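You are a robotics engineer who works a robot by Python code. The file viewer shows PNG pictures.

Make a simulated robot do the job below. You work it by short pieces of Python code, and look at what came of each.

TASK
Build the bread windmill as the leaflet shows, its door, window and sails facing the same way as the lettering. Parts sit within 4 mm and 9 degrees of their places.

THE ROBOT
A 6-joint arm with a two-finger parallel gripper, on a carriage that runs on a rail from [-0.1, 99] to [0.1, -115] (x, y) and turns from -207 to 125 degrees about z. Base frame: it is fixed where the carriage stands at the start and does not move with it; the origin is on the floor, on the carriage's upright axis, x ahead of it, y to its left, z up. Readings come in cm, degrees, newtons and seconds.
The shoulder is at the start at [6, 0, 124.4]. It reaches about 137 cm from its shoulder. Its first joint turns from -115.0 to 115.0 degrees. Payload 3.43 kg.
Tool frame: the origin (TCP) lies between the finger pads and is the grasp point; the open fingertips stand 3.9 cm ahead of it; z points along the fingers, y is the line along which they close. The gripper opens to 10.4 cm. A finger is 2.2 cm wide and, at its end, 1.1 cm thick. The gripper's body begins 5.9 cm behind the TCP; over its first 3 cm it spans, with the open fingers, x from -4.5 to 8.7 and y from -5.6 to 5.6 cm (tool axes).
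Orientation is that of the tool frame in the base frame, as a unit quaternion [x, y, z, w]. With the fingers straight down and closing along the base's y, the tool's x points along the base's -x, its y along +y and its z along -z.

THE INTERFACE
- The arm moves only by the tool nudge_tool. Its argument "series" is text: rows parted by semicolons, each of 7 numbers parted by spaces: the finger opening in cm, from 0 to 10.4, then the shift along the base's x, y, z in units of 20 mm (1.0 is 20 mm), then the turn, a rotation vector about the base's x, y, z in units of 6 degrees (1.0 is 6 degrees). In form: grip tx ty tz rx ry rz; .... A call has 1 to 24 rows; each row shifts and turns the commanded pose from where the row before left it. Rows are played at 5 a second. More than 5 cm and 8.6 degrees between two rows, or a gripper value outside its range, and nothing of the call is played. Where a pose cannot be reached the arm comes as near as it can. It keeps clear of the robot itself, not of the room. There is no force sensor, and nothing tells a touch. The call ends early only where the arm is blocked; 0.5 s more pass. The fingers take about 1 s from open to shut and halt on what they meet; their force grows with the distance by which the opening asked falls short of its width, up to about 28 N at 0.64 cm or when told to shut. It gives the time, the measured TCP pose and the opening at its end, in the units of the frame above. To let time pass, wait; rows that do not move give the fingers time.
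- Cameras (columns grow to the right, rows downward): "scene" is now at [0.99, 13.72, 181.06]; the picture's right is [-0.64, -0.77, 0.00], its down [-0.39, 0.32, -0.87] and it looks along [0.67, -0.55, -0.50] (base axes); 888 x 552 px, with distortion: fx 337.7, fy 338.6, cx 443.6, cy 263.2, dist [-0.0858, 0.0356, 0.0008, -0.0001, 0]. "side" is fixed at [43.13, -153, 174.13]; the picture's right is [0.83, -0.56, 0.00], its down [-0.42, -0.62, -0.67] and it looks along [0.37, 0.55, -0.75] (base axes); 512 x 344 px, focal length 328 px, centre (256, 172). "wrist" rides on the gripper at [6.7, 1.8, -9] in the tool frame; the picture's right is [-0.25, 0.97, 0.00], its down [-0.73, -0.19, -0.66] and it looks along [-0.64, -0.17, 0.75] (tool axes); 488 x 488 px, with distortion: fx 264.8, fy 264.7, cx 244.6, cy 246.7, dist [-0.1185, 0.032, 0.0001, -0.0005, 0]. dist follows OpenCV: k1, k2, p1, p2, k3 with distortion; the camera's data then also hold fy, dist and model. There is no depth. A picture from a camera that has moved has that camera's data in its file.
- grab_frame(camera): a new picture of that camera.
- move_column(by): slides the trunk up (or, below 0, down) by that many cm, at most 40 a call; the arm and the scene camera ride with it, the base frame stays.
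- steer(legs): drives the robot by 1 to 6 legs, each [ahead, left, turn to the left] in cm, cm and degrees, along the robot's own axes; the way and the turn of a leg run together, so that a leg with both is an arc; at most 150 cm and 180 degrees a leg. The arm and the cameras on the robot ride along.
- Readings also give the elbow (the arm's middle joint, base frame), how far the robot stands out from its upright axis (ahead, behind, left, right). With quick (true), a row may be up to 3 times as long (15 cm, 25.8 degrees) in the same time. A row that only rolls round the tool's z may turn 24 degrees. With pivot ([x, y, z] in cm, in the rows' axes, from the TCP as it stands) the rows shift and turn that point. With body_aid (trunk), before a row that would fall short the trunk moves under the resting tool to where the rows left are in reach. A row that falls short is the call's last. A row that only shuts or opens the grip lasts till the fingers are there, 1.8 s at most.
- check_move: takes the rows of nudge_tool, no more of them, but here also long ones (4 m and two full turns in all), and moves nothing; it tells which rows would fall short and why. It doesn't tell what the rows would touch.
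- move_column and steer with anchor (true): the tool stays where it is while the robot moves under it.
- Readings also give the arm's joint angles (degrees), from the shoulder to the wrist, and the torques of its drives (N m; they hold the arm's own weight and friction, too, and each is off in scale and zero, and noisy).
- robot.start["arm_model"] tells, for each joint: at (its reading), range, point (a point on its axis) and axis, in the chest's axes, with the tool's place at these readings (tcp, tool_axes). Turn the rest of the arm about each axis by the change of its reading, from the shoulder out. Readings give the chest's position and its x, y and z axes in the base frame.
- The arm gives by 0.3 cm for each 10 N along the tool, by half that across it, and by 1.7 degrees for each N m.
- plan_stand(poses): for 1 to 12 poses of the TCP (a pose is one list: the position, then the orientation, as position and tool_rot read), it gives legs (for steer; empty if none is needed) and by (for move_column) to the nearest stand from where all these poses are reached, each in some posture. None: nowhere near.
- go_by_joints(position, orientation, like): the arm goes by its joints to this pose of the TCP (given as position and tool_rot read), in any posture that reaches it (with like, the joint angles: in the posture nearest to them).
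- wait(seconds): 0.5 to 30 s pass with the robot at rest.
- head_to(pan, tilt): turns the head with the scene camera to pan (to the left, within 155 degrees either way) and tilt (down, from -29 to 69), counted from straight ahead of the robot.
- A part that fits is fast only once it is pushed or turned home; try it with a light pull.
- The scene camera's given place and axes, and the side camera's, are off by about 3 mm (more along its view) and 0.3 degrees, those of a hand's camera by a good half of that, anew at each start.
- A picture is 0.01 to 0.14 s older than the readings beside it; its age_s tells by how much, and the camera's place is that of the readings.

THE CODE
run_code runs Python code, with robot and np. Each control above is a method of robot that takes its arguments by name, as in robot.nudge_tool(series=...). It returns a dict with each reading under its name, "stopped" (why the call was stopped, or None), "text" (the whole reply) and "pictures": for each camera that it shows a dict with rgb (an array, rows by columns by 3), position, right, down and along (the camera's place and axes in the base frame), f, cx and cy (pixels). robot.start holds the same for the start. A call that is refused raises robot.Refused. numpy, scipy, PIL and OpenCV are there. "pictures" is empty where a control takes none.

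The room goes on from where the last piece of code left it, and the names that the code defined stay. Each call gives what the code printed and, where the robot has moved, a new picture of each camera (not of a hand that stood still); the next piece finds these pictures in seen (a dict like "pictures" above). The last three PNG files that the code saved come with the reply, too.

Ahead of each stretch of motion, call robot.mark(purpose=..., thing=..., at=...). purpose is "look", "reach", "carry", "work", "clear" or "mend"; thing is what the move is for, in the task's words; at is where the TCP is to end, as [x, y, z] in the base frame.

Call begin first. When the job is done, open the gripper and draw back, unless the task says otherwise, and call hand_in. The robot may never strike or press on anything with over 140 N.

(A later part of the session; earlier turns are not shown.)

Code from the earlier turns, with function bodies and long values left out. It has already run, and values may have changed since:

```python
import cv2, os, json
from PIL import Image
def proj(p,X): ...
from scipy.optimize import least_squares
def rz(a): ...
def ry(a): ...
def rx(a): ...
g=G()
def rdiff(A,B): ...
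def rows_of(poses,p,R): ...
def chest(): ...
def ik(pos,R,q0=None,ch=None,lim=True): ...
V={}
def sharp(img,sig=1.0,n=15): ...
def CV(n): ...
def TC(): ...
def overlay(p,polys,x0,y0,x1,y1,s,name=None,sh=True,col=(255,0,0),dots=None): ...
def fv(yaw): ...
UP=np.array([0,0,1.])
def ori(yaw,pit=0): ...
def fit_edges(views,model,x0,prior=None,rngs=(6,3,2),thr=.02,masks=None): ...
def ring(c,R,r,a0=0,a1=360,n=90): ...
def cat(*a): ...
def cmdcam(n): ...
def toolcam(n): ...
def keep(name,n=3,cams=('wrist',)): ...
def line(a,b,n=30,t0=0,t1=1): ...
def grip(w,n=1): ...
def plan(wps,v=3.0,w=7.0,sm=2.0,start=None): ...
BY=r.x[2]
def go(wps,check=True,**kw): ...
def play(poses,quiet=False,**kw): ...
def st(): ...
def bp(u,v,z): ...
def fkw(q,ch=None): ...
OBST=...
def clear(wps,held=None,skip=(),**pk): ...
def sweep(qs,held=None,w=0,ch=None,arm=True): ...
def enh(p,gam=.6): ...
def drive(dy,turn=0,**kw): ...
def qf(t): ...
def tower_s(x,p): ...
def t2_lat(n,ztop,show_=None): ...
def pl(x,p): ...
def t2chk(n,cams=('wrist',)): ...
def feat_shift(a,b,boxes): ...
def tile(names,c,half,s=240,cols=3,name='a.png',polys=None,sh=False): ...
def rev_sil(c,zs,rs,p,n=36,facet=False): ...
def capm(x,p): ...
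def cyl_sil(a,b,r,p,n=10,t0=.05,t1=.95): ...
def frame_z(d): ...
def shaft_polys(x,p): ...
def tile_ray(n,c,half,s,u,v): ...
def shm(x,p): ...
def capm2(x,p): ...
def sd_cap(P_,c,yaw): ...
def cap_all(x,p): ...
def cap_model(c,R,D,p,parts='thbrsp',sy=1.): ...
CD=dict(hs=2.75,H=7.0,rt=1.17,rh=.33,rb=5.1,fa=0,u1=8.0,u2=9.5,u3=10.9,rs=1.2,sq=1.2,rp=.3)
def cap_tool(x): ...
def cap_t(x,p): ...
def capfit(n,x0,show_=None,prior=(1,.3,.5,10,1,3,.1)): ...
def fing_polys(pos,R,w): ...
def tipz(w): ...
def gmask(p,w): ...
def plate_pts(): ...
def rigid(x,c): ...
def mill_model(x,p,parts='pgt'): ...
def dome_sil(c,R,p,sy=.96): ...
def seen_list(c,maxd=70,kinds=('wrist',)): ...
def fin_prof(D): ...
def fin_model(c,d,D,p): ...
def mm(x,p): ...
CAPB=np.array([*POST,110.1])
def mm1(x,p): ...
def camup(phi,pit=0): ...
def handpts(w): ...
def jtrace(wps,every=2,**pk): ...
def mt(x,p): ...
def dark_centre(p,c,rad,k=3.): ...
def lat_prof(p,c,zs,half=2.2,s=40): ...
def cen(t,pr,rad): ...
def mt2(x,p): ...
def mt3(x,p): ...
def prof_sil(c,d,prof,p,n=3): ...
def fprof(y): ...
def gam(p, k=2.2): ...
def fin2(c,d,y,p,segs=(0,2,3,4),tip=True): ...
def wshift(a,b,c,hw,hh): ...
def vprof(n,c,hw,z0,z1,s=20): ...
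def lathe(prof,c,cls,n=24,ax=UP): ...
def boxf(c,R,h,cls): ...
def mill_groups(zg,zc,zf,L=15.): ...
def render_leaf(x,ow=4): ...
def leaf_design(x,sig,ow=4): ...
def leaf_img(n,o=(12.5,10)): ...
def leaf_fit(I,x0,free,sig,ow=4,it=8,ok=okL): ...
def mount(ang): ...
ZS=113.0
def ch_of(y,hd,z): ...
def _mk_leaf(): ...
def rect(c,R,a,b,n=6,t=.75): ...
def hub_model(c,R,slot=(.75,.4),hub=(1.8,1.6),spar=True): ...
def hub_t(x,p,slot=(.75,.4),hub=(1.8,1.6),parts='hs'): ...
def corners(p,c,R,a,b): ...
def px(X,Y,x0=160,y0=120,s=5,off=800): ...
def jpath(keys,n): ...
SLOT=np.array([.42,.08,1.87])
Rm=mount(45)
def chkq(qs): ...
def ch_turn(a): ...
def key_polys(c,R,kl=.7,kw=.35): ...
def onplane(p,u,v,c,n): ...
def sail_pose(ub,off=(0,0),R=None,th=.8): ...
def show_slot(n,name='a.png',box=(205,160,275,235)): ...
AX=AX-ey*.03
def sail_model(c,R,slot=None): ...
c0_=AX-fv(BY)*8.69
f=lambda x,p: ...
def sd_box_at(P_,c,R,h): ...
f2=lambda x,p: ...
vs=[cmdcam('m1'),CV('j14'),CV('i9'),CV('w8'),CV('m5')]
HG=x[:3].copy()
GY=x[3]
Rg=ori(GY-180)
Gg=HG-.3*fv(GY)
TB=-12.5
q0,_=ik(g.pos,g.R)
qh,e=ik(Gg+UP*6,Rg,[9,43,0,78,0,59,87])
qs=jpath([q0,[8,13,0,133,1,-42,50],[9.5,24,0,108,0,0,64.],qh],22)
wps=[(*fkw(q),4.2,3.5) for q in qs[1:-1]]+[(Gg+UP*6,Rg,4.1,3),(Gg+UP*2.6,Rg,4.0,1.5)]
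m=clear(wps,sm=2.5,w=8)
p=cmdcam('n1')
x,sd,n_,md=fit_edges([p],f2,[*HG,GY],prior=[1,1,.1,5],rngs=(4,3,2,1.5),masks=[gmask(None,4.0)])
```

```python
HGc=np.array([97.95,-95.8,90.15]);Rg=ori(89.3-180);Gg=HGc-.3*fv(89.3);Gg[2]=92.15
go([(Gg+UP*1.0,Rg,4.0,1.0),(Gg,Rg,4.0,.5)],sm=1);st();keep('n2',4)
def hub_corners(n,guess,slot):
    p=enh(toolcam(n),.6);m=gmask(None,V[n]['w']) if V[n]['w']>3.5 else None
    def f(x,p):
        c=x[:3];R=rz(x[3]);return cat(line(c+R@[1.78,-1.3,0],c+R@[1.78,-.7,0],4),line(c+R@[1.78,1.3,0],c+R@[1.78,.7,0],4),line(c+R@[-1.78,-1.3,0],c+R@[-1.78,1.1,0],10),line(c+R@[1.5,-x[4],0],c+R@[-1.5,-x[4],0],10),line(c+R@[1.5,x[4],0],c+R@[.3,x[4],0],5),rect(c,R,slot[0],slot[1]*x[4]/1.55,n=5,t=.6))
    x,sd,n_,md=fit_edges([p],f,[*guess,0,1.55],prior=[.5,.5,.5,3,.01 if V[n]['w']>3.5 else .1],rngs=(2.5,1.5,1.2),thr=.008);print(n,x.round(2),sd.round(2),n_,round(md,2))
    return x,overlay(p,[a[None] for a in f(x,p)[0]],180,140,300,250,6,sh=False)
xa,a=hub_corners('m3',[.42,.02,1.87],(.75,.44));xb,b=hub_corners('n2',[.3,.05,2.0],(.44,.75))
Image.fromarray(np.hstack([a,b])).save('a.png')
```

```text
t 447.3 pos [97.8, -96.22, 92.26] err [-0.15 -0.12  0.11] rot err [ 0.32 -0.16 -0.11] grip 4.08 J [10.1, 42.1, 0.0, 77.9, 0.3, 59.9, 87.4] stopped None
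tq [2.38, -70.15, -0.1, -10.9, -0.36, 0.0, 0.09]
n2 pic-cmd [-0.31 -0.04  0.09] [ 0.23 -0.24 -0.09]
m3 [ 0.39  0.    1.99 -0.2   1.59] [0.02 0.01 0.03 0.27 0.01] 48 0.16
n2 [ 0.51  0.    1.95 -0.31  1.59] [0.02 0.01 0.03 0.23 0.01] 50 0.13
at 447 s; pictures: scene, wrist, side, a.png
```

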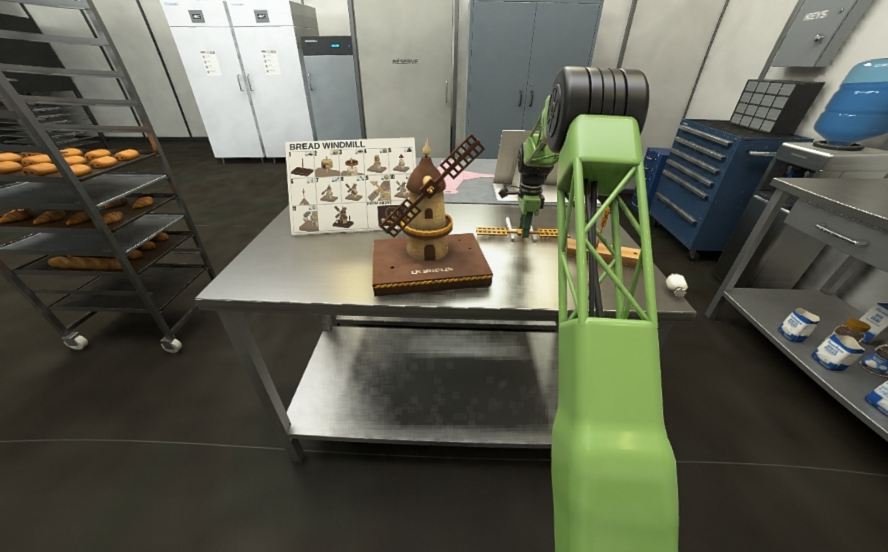

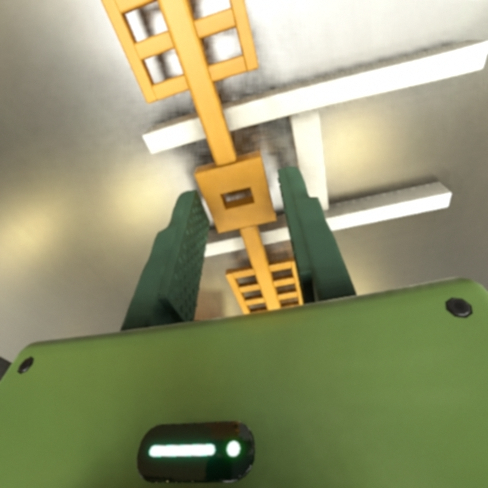

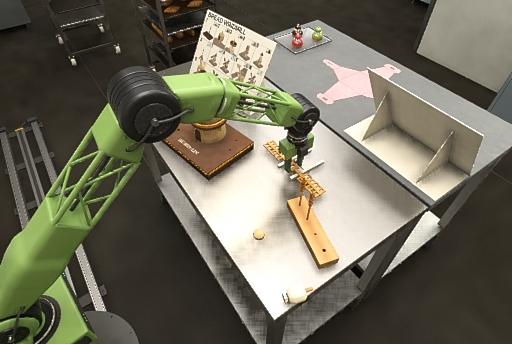

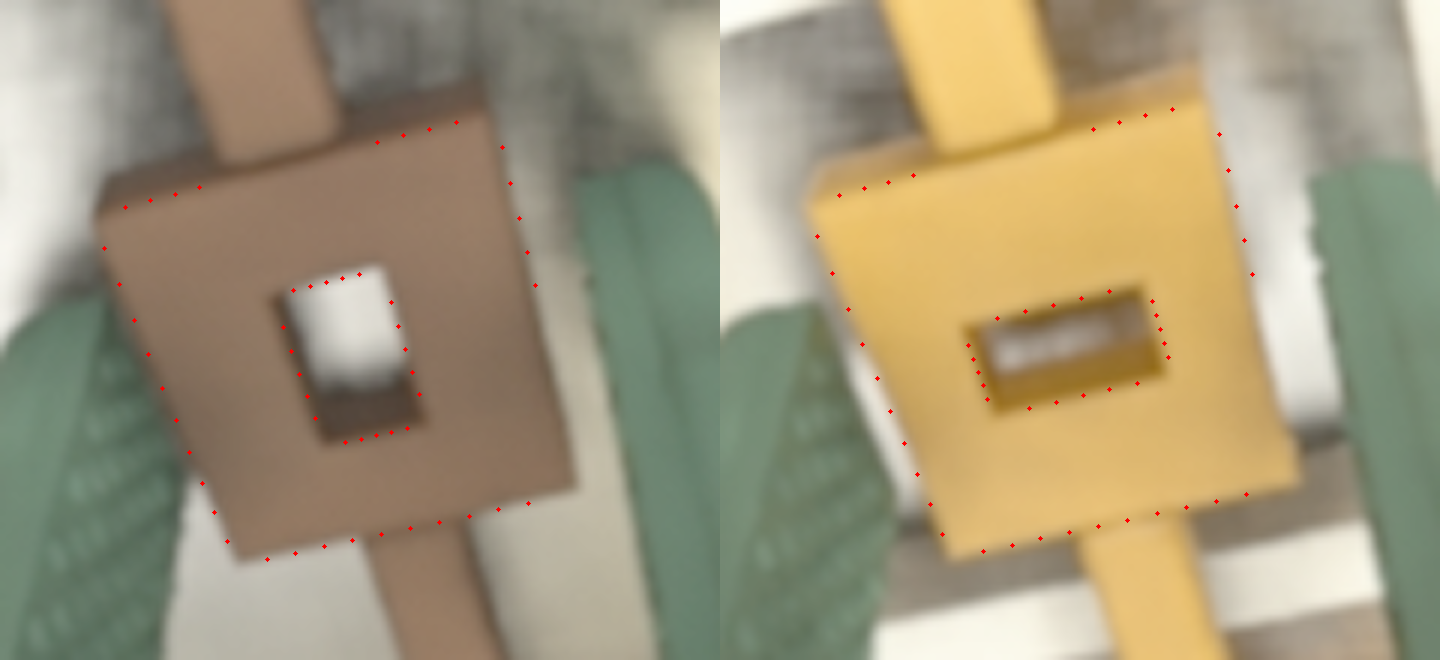

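```python
Gg[2]+=.14
play([(Gg.copy(),Rg,3.5),(Gg.copy(),Rg,2.9),(Gg.copy(),Rg,2.9)]);st();keep('n3',4)
print('F',44*(g.last['grip_width']-2.9))
xa,a=hub_corners('m4',[.42,.05,1.95],(.75,.44));xb,b=hub_corners('n3',[.5,.05,2.05],(.44,.75))
Image.fromarray(np.hstack([a,b])).save('a.png')
# plan of the carry
SLOT_D=SLOT.copy();SLOT=SLOT_D+(xb[:3]-xa[:3]);print(SLOT)
Rm_d=Rm.copy();Rm=mount(135);ex,ey=Rm[:,0],Rm[:,1]
HS=np.array([[x+.5,y,z] for x in(-15,-12.5,-10,-7.5,-5,0,5,7.5,10,12.5,15) for y in(-2.4,2.4) for z in(1.95,2.75)])
c0,C0=chest();hd0=g.last['robot x, y, heading'][2];cc=np.array([*g.last['robot x, y, heading'][:2],0]);TURN=12.5
Pv=bp(-17,-3,ZS)-Rm@[SLOT[0],SLOT[1],0]
qd,e2=ik(Pv,Rm,[0,10,0,140,0,-70,135],ch_turn(TURN));qa,_=ik(Gg+UP*6,Rg);print(qa.round(),qd.round(1),e2)
qs=jpath([qa,[11,25,0,106,0,0,88.],[10.8,13,0,131,2,-44,98],[6,9.7,0,142,7,-60,120],qd],28)
for q in qs[::3]: print(q[[0,1,3,4,5,6]].round(),fkw(q)[0].round(1))
sweep(qs,HS,3.1);sweep([qd]*8,HS,3.1,[ch_turn(a) for a in np.linspace(0,TURN,8)])
```

```text
t 447.9 pos [97.83, -96.27, 92.34] err [-0.12 -0.17  0.05] rot err [ 0.32 -0.16 -0.11] grip 3.08 J [10.1, 42.1, 0.0, 77.7, 0.3, 60.1, 87.4] stopped None
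tq [1.75, -69.11, -0.07, -11.42, -0.27, -0.01, 0.11]
n3 pic-cmd [-0.11 -0.16 -0.02] [ 0.23 -0.25 -0.07]
F 7.920000000000007
m4 [ 0.39  0.06  1.89 -0.01  1.49] [0.02 0.01 0.03 0.24 0.01] 44 0.14
n3 [0.5  0.06 2.02 0.05 1.52] [0.02 0.01 0.03 0.23 0.01] 50 0.13
[0.53 0.08 2.  ]
[10. 40.  0. 74.  0. 66. 88.] [  0.6   9.9   0.  143.8   8.7 -63.9 131.2] 4.359781615293788e-07
[10. 40. 74.  0. 66. 88.] [ 97.9 -96.1  98.3]
[10. 37. 82.  0. 49. 88.] [ 98.3 -96.8  98.7]
[11. 33. 90.  0. 32. 88.] [ 97.6 -97.4 100. ]
[11. 29. 98.  0. 16. 88.] [ 95.9 -97.6 101.9]
[ 11.  25. 106.   0.  -0.  88.] [ 93.1 -97.6 104.4]
[ 11.  21. 115.   0. -16.  89.] [ 88.9 -97.3 107.6]
[ 11.  16. 123.   1. -31.  93.] [ 83.5 -96.9 110.7]
[ 11.  13. 132.   2. -45.  98.] [ 77.4 -96.7 112.6]
[  7.  10. 140.   6. -57. 115.] [ 70.6 -93.8 112.9]
[  1.  10. 144.   9. -64. 131.] [ 68.3 -87.4 112.6]
{'table': (7.4, 2), 'base': (5.1, 0), 'post': (14.1, 22), 't1': (13.3, 15), 't2': (10.0, 20), 'ears': (0.6, 14), 'holder': (5.5, 0), 'cap': (8.7, 19), 'gallery': (11.1, 16), 'finial': (12.5, 27), 'dsail': (1.3, 24)}
{'table': (12.7, 0), 'base': (8.7, 6), 'post': (13.4, 5), 't1': (12.0, 7), 't2': (9.3, 7), 'cap': (3.4, 6), 'gallery': (9.8, 7), 'finial': (11.4, 2), 'dsail': (2.9, 0)}
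at 448 s; pictures: scene, wrist, side, a.png
```

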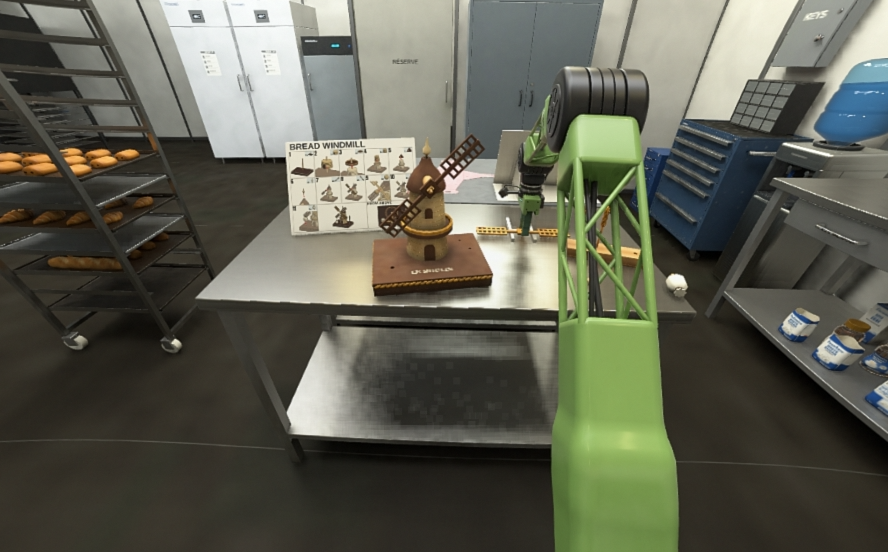

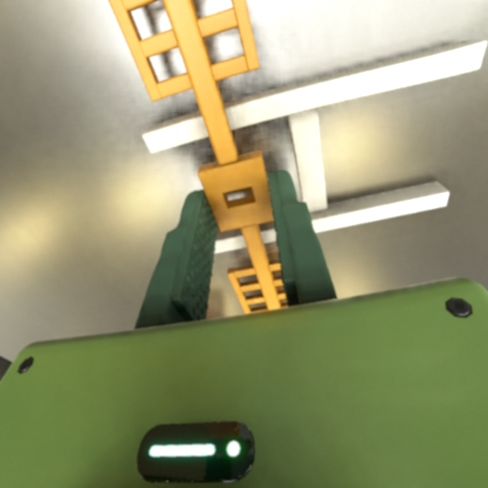

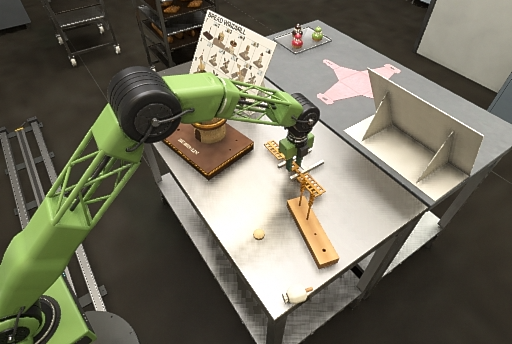

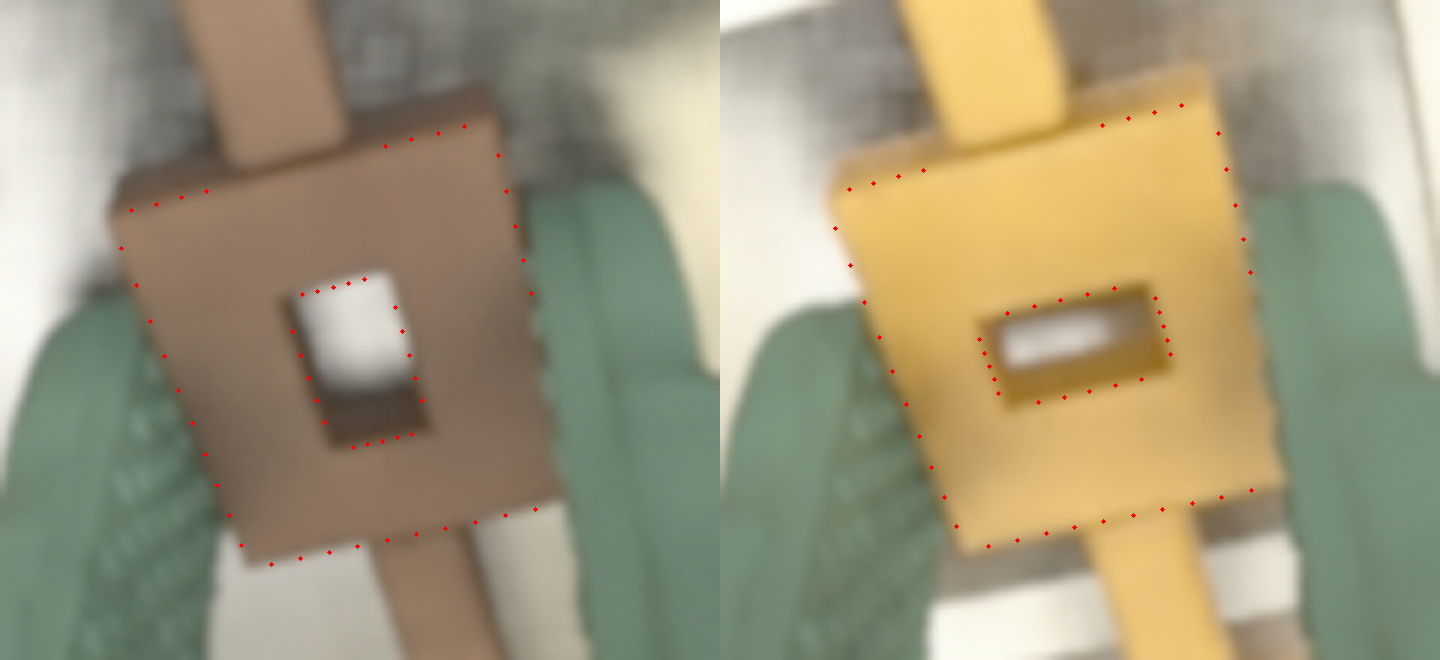

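```python
Rv=rz(7)@Rm;Pv=bp(-16.9,-3,ZS)-Rv@[SLOT[0],SLOT[1],0]
qd,e2=ik(Pv,Rv,[0,10,0,140,0,-70,135],ch_turn(TURN));print(qd.round(1),e2)
def qpose(pos,pit,j7,q0):
    """joints with J5=0: fingers in the arm's plane, pit degrees below level"""
    def f(x):
        q=np.array([x[0],x[1],0,x[2],0,x[3],j7]);p,R=fkw(q);return np.r_[p-pos,np.degrees(np.arcsin(np.clip(-R[2,2],-1,1)))-pit]
    x=least_squares(f,[q0[0],q0[1],q0[3],q0[5]]).x;return np.array([x[0],x[1],0,x[2],0,x[3],j7])
qa,_=ik(Gg+UP*7,Rg)
k1=qpose(np.array([96.5,-96.8,109]),58,86,[10,30,0,85,0,30,0]);k2=qpose(np.array([88,-96.6,113]),22,86,[10,20,0,110,0,-20,0]);k3=qpose(np.array([75,-96.3,113]),3,92,[10,12,0,135,0,-50,0])
k4=(k3+qd)/2+[1.8,-.8,0,2,0,-2,-2]
print(k1.round(),k2.round(),k3.round(),k4.round())
qs=jpath([qa,k1,k2,k3,k4,qd],36)
sweep(qs,HS,3.1);sweep([qd]*8,HS,3.1,[ch_turn(a) for a in np.linspace(0,TURN,8)])
wps=[(Gg+UP*2.5,Rg,None,1.0)]+[(*fkw(q),None,3.0) for q in qs]
m=clear(wps,held=HS,sm=2.5,skip=('table',))
ps=plan(wps,sm=2.5);print(robot.check_move(series='; '.join(rows_of([ps[int(i)] for i in np.linspace(0,len(ps)-1,24).round()],g.pos,g.R)))['text'])
```

```text
[  4.3   9.9   0.  143.8  -3.2 -63.7 136.4] 2.950069049007337e-07
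[10. 28.  0. 89.  0. 31. 86.] [ 11.  18.   0. 115.   0. -21.  86.] [ 11.  13.   0. 136.   0. -55.  92.] [  9.  10.   0. 142.  -2. -62. 112.]
{'table': (8.6, 0), 'base': (5.8, 0), 'post': (14.1, 30), 't1': (14.3, 0), 't2': (9.8, 27), 'ears': (5.7, 0), 'holder': (6.3, 0), 'cap': (8.4, 27), 'gallery': (11.9, 25), 'finial': (13.5, 35), 'dsail': (1.6, 31)}
{'table': (12.7, 0), 'base': (8.7, 5), 'post': (13.8, 7), 't1': (11.3, 7), 't2': (9.4, 7), 'cap': (3.8, 7), 'gallery': (9.1, 7), 'finial': (12.7, 2), 'dsail': (4.2, 0)}
27 rows; clearance {'base': (3.55, 0.8), 'ears': (5.67, 0.0), 'holder': (2.86, 0.0), 'dsail': (1.1, 4.5)}
every row is in reach
at 448 s; pictures: scene, wrist, side
```

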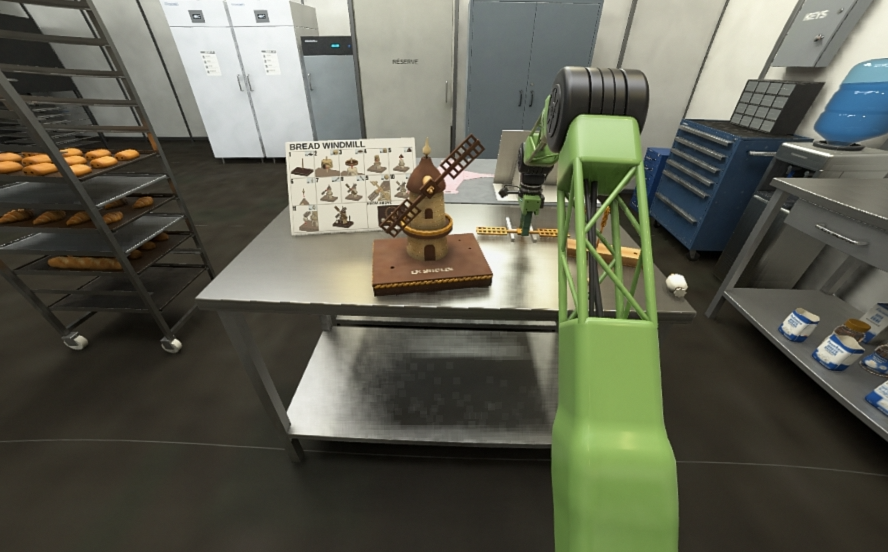

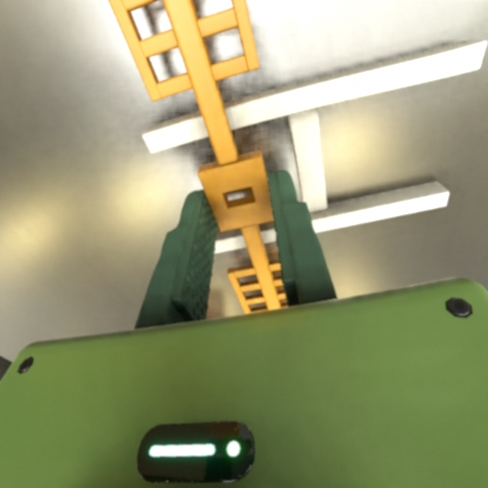

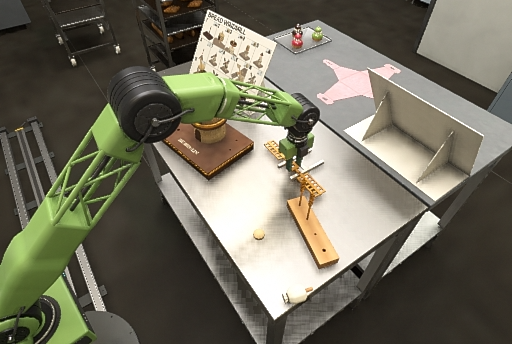

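```python
k3[6]=85;k4=np.array([10.8,9.0,0,144,-3,-63,90.]);k5=np.array([8.5,8.8,0,145.3,-3,-64,114.])
qs=jpath([qa,k1,k2,k3,k4,k5,qd],38)
s1=sweep(qs,HS,3.1)
wps=[(Gg+UP*2.5,Rg,None,1.0)]+[(*fkw(q),None,3.0) for q in qs]
m=clear(wps,held=HS,sm=2.0,skip=('table','holder'))
if m>2.8:
    robot.mark(purpose='carry',thing='golden sail',at=(bp(-11.5,0,ZS)).round(2).tolist())
    go(wps,sm=2.0);st();keep('n4',2)
    print(feat_shift('n3','n4',[(215,172,262,222)]),g.mpos-g.pos)
```

```text
{'table': (8.6, 0), 'base': (5.8, 0), 'post': (14.2, 28), 't1': (13.9, 27), 't2': (10.1, 27), 'ears': (5.7, 0), 'holder': (6.3, 0), 'cap': (8.7, 27), 'gallery': (11.4, 28), 'finial': (13.5, 37), 'dsail': (4.2, 37)}
30 rows; clearance {'base': (3.55, 0.8), 'ears': (5.67, 0.0), 'dsail': (4.02, 4.5)}
t 454.7 pos [68.2, -87.45, 112.55] err [-0.19 -0.07 -0.01] rot err [ 0.15 -0.14  0.23] grip 3.08 J [4.6, 9.9, 0.0, 143.9, -3.7, -64.0, 136.8] stopped None
tq [2.2, -28.69, 0.11, -7.98, -0.36, -1.69, 0.1]
n4 pic-cmd [-0.07 -0.03 -0.08] [ 0.19 -0.35  0.13]
[None] [-0.19 -0.07 -0.01]
at 455 s; pictures: scene, wrist, side
```

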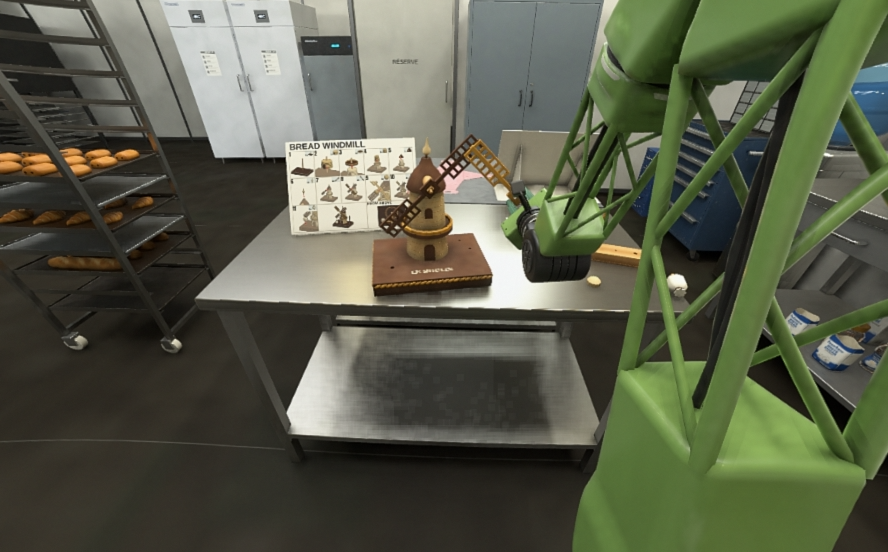

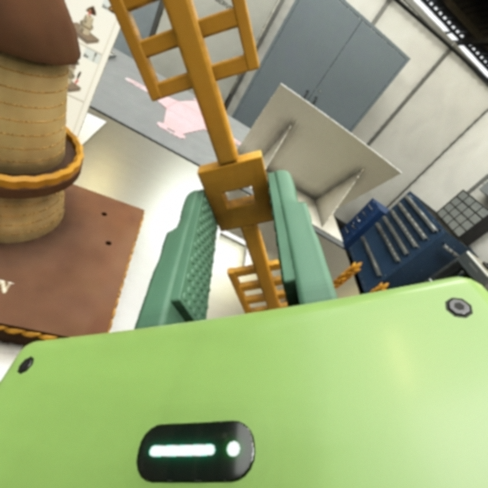

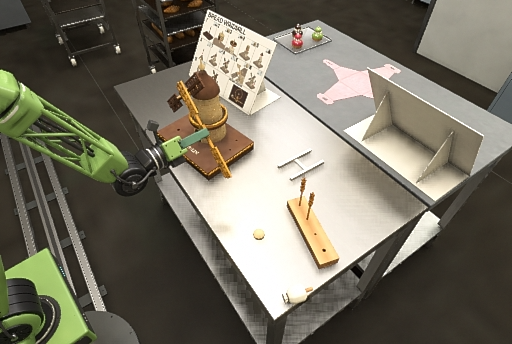

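```python
drive(0,TURN);st()
keep('n5',8,('wrist','scene','side'))
print(g.pos-Pv,rdiff(Rv,g.R))
p=cmdcam('n5')
def key_polys(c,R,kl=.7,kw=.4):
    s=UP*CD['hs'];a=np.array([0,1,1])/np.sqrt(2);b=np.array([0,-1,1])/np.sqrt(2);X=np.array([1.,0,0]);F=frame_z(X)
    Q=lambda u,kl=kl,kw=kw:np.array([s+X*u+a*i*kl+b*j*kw for i,j in((1,1),(1,-1),(-1,-1),(-1,1),(1,1))])
    cl=lambda r:np.vstack([r,r[:1]])
    L=[Q(8.69,1.78,1.59),Q(CD['u2']),cl(ring(s+X*CD['u1'],F,1.19,n=24)[0]),cl(ring(s+X*CD['u3'],F,.27,n=12)[0])]
    return [c+l@R.T for l in L]
K=key_polys(CAPB,rz(BY+180));u,v=proj(p,K[1].mean(0)[None])[0].astype(int);print(u,v)
q=enh(p,.6);q['rgb']=sharp(q['rgb'],1.0,8);bx=(u-40,v-40,u+40,v+40)
Image.fromarray(np.hstack([overlay(q,[],*bx,9,sh=False),overlay(q,[K[0],K[1],K[3]],*bx,9,sh=False)])).save('a.png')
```

```text
drive [-0.09, -91.95, 19.1] [65.65, -72.86, 112.57] None 3.08 
tq [2.39, -28.65, -0.21, -7.85, -0.33, -1.65, 0.19]
n5 pic-cmd [0.19 0.01 0.03] [-0.09 -0.02 -0.09]
[-0.27 -0.16  0.01] [ 0.09 -0.24  0.03]
213 133
at 456 s; pictures: scene, wrist, side, a.png
```

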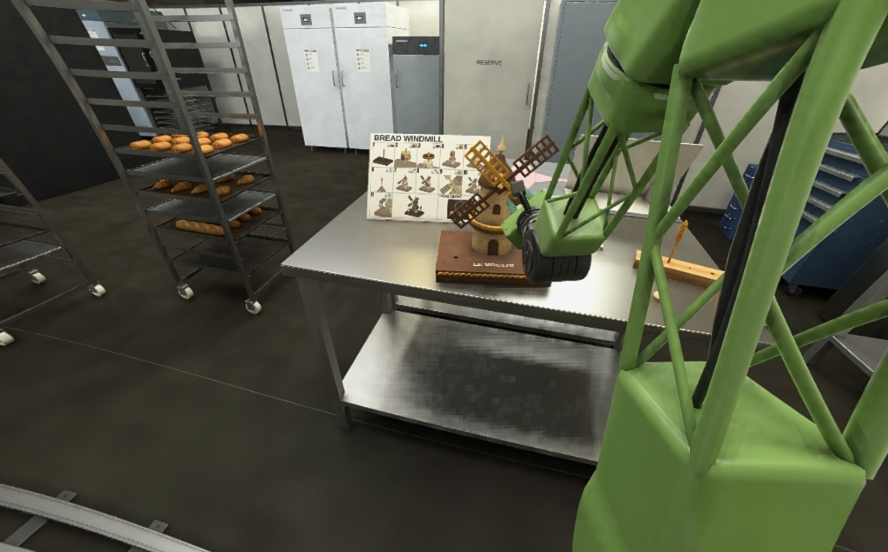

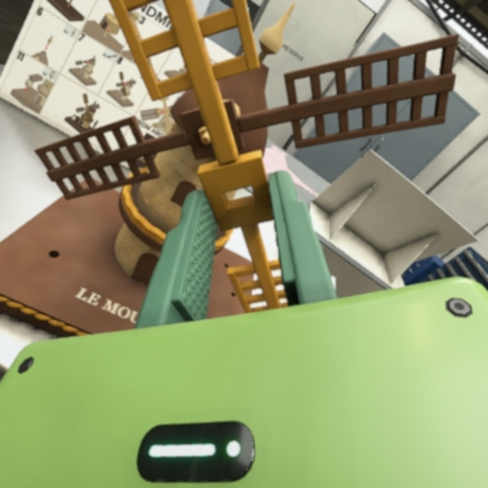

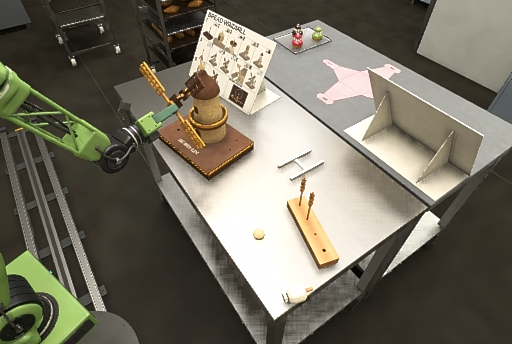

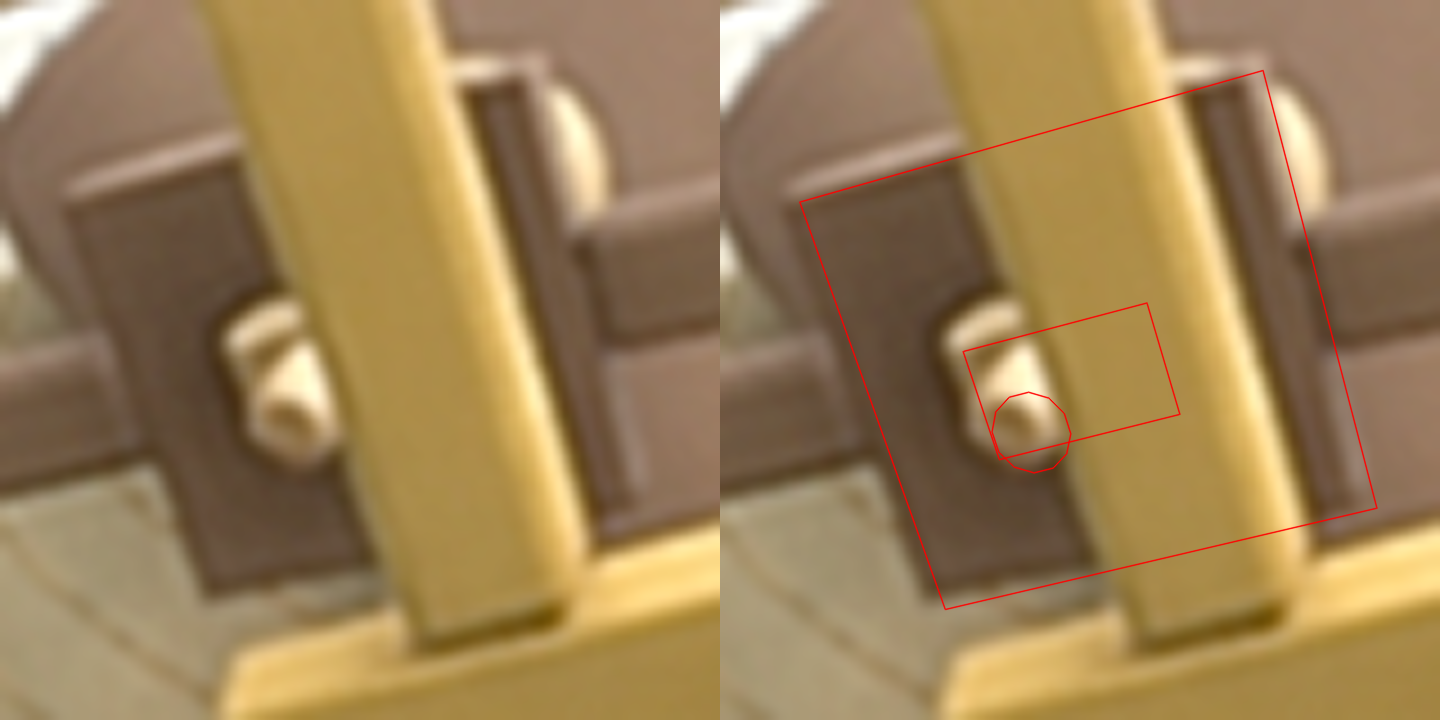

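```python
c0_=bp(-10.78,0,CAPB[2]+CD['hs']);tip=onplane(p,(283+.5)/9-.5+bx[0],(424+.5)/9-.5+bx[1],c0_,fv(BY));print('tip',(tip-c0_)@Rm)
def gold_mask(w):
    m=gmask(None,w).astype(np.uint8);q=TC()
    for Q in([[x,y,z] for x in(-1.35,2.4) for y in(-1.6,1.7) for z in(2,2.8)],[[x,y,z] for x in(-15,15) for y in(-.5,.65) for z in(2.1,2.7)],[[x,y,z] for x in(5.6,12) for y in(-2.4,2.5) for z in(2.2,2.7)],[[x,y,z] for x in(-15,-4.5) for y in(-2.4,2.5) for z in(2.2,2.7)]):
        cv2.fillConvexPoly(m,cv2.convexHull(proj(q,np.array(Q,float)).round().astype(np.int32)),1)
    return cv2.dilate(m,np.ones((3,3),np.uint8))>0
def dark_fit(n,show_=None):
    p=cmdcam(n);m=gold_mask(V[n]['w']);c0_=bp(-8.69,0,CAPB[2]+CD['hs'])
    def f(x,p):
        c=c0_+Rm@x[:3];R=Rm_d@rz(x[3])@ry(x[4])@rx(x[5]);L=[sail_model(c,R)]
        for e in(-1,1):
            for s in(-1,1): L+=[line(c+R@[e*x[6],s*.8,.35],c+R@[e*x[6],s*2.1,.35],4),line(c+R@[e*x[7],s*.8,.35],c+R@[e*x[7],s*2.1,.35],4)]
        return cat(*L)
    x,sd,n_,md=fit_edges([enh(p,.7)],f,[0,0,0,0,0,0,5.2,14.8],prior=[.5,.5,.5,5,5,3,.1,.1],rngs=(4,3,2,1.5),masks=[m],thr=.01);print(n,x.round(2),sd.round(2),n_,round(md,2))
    if show_: overlay(enh(p,.7),[a[None] for a in f(x,p)[0]],0,0,488,260,3,show_,sh=False)
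    return x
xd5=dark_fit('n5','b.png')
AX=bp(0,0,CAPB[2]+CD['hs'])+(tip-c0_)
wps=[(sail_pose(12.6),Rm,None,1.2),(sail_pose(11.1),Rm,None,.5)]
clear(wps,held=HS,sm=1.5)
go(wps,sm=1.5);st()
keep('n6',8,('wrist','side'));xd6=dark_fit('n6','c.png')
show_slot('n6')
```

```text
tip [ 0.1  -0.17  0.  ]
n5 [ 0.06 -0.05 -0.21  0.69 -0.34 -0.37  5.12 14.69] [0.01 0.02 0.04 0.03 0.07 0.45 0.02 0.04] 115 0.13
8 rows; clearance {'cap': (1.2, 2.4), 'gallery': (5.99, 2.6), 'dsail': (2.15, 2.5)}
t 458.0 pos [68.43, -69.1, 112.58] err [ 0.2  -0.08  0.05] rot err [ 0.07 -0.05  0.23] grip 3.08 J [-2.4, 12.2, 0.0, 139.9, 12.0, -62.8, 129.5] stopped None
tq [2.55, -32.25, -0.21, -8.16, -0.42, -1.49, 0.14]
n6 pic-cmd [ 0.23 -0.15 -0.11] [ 0.04 -0.28  0.22]
n6 [ 0.11 -0.08 -0.19  1.15  0.39  0.72  5.07 14.53] [0.02 0.01 0.06 0.06 0.13 0.47 0.02 0.07] 80 0.11
at 458 s; pictures: scene, wrist, side, b.png, c.png, a.png
```

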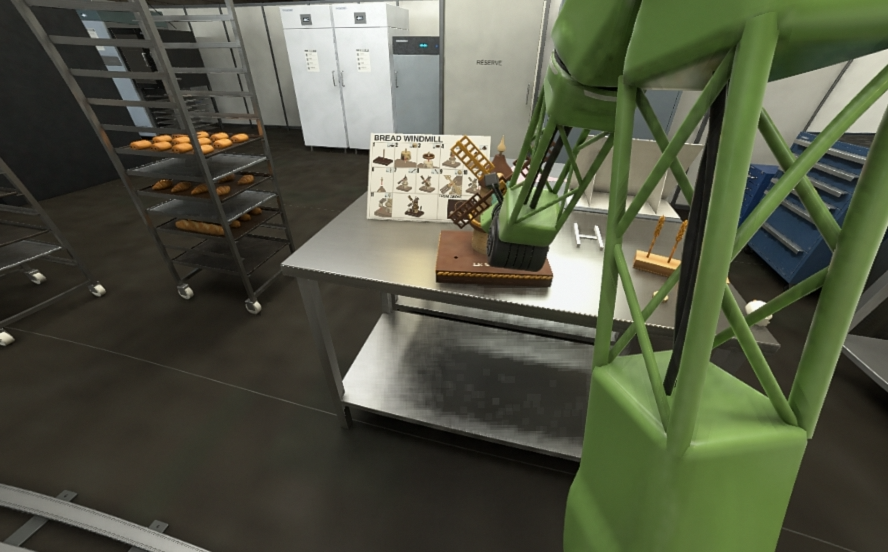

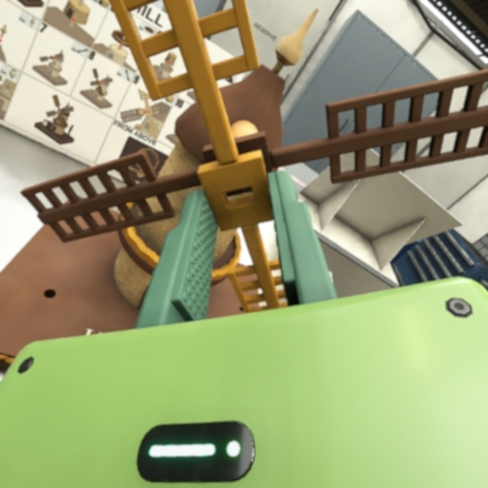

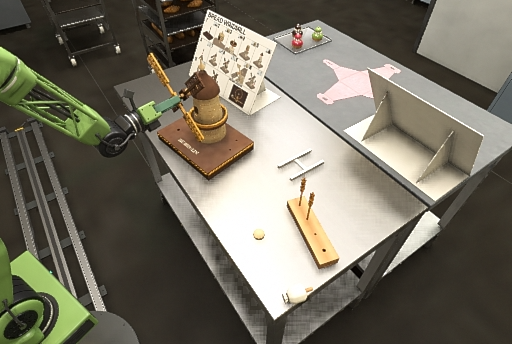

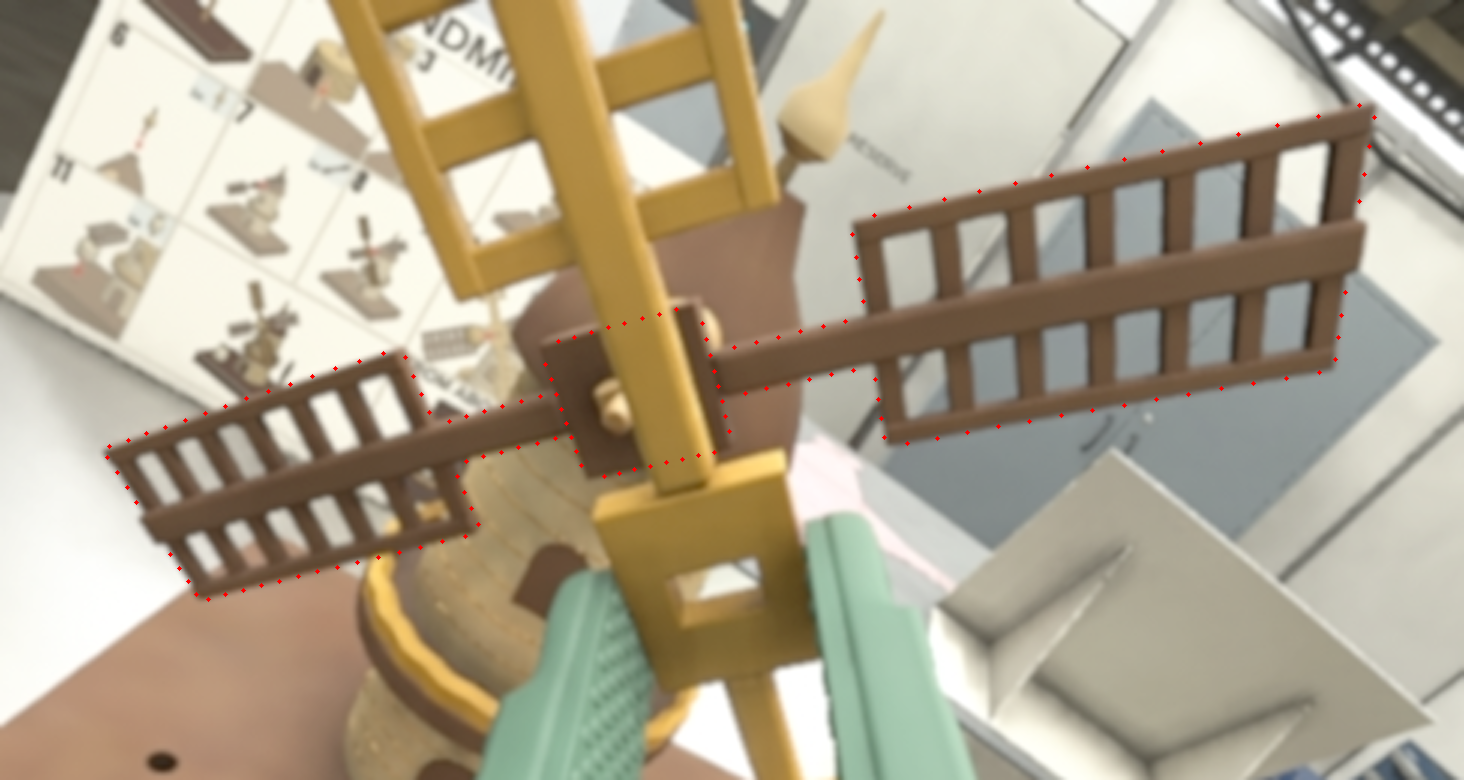

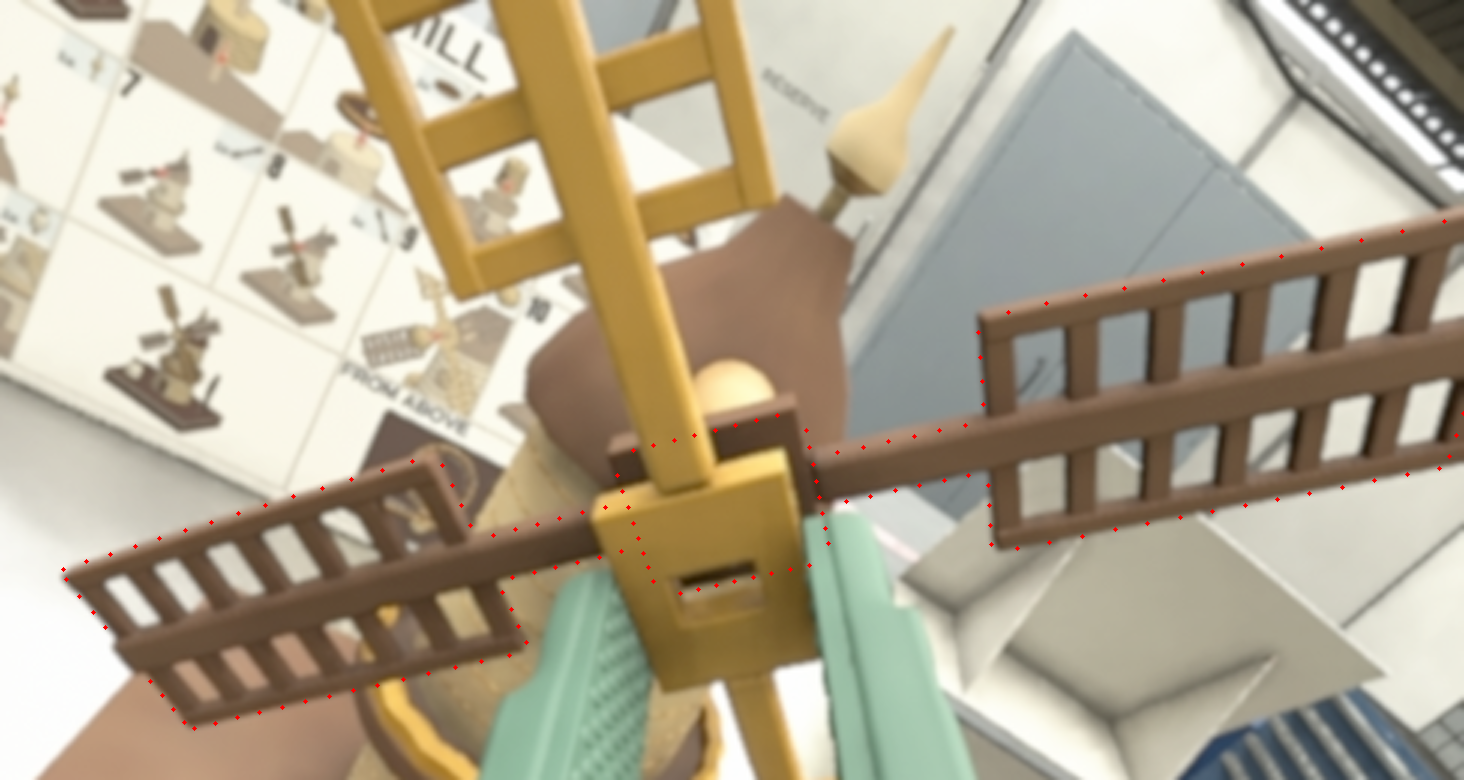

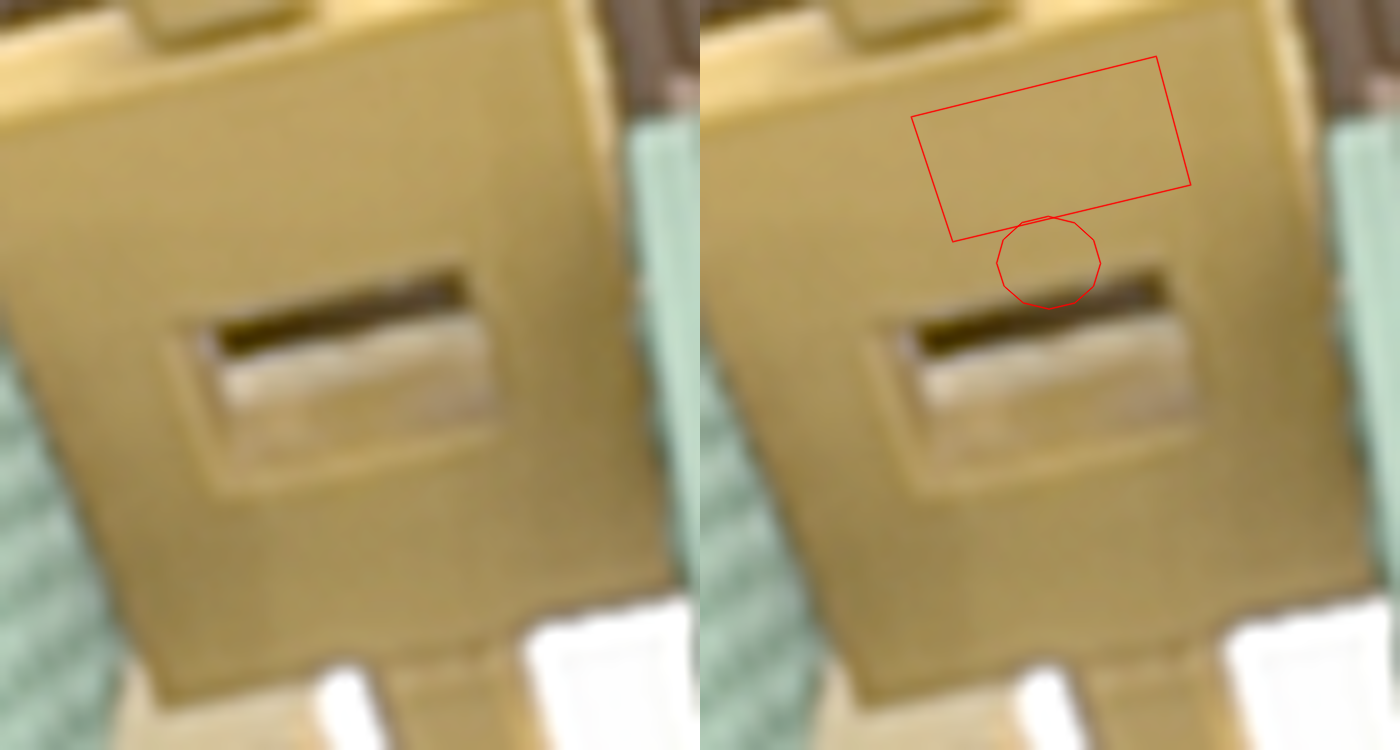

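```python
AX=AX+ex*.09+ey*.02
go([(sail_pose(11.0),Rm,None,.25),(sail_pose(9.92),Rm,None,.3)],sm=1);st()
keep('n7',8,('wrist','side'));xd7=dark_fit('n7')
show_slot('n7')
print(feat_shift('n6','n7',[(140,20,215,100)]),wshift('n6_side','n7_side',bp(0,0,119.5),1.5,2.5).round(2))
```

```text
t 459.5 pos [69.47, -68.68, 112.61] err [0.09 0.07 0.  ] rot err [ 0.07 -0.05  0.23] grip 3.08 J [-2.3, 12.9, 0.0, 138.7, 11.9, -62.2, 129.4] stopped None
tq [1.66, -32.75, 0.21, -8.58, -0.28, -1.42, 0.11]
n7 pic-cmd [ 0.16  0.04 -0.07] [ 0.08 -0.26  0.26]
n7 [-0.04 -0.04 -0.03  0.6  -0.54  0.45  5.11 14.92] [0.02 0.02 0.06 0.1  0.16 0.43 0.03 0.09] 73 0.09
[array([-0.27,  0.41])] [-0. -0.]
at 460 s; pictures: scene, wrist, side, a.png
```

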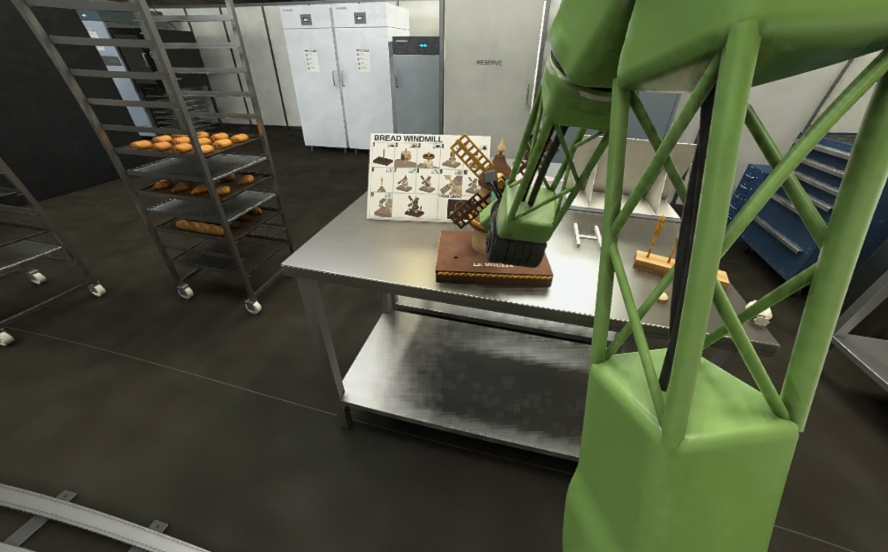

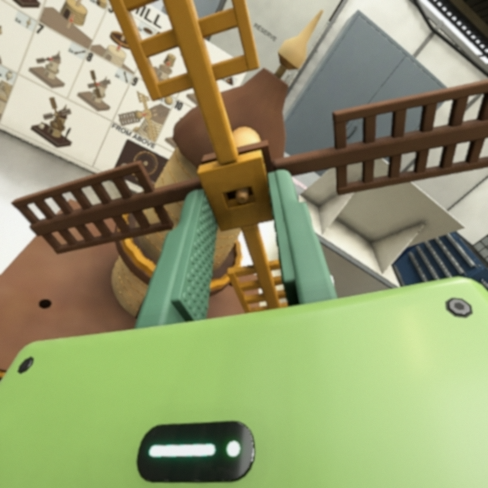

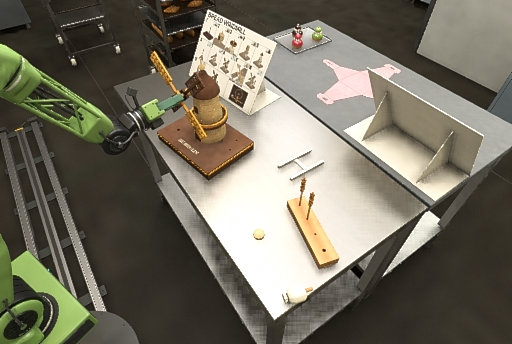

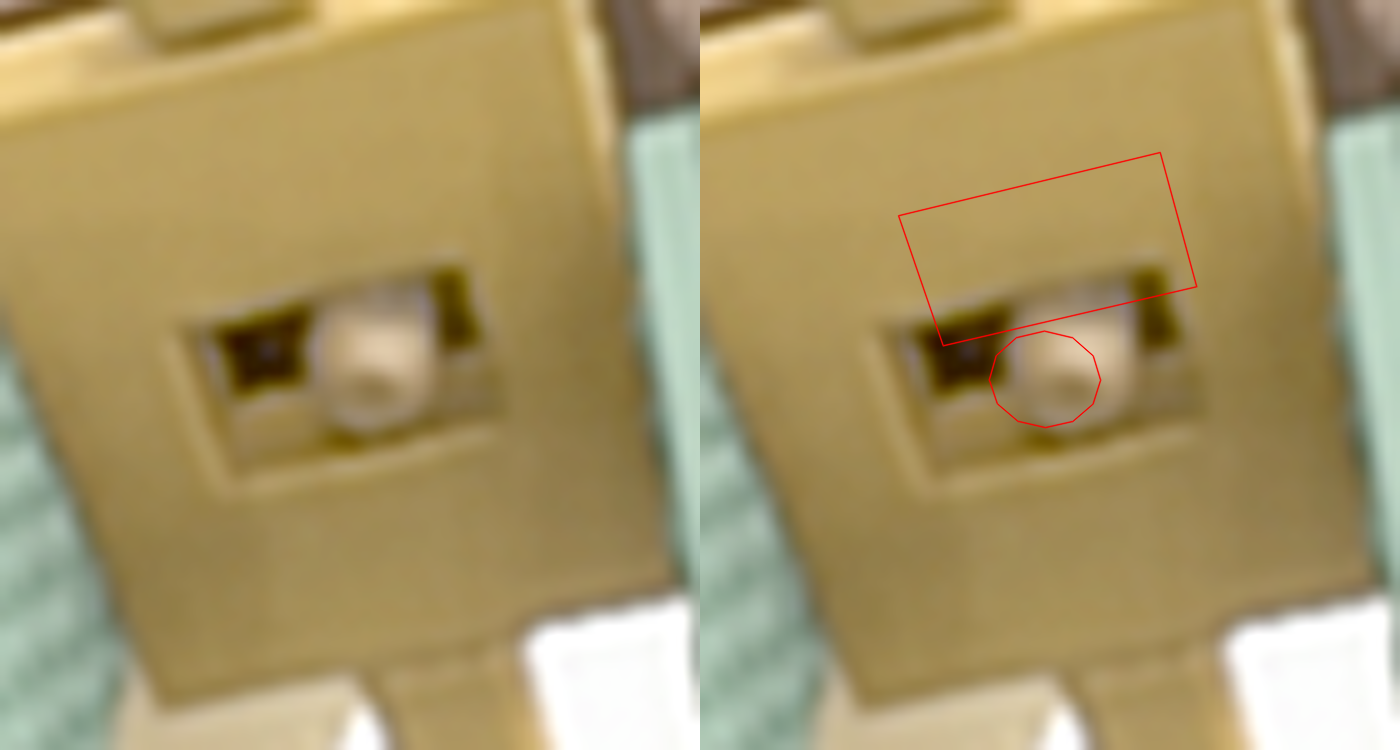

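```python
AX=AX-ex*.07+ey*.11
go([(sail_pose(9.8),Rm,None,.2),(sail_pose(9.15),Rm,None,.2)],sm=1);st()
keep('n8',8,('wrist','side'));xd8=dark_fit('n8')
show_slot('n8')
print(feat_shift('n7','n8',[(140,20,215,100)]),wshift('n6_side','n8_side',bp(0,0,119.5),1.5,2.5).round(2))
```

```text
t 461.0 pos [70.32, -68.7, 112.75] err [0.16 0.03 0.12] rot err [ 0.07 -0.05  0.23] grip 3.08 J [-2.0, 13.2, 0.0, 137.8, 11.6, -61.6, 129.5] stopped None
tq [1.68, -33.7, -0.34, -8.9, -0.43, -1.57, -0.01]
n8 pic-cmd [0.12 0.14 0.09] [ 0.04 -0.3   0.19]
n8 [ 0.2  -0.15 -0.52  0.46 -0.74  0.28  5.04 14.31] [0.02 0.01 0.05 0.05 0.1  0.39 0.02 0.06] 71 0.09
[array([-0.47,  0.24])] [-0.01  0.01]
at 461 s; pictures: scene, wrist, side, a.png
```

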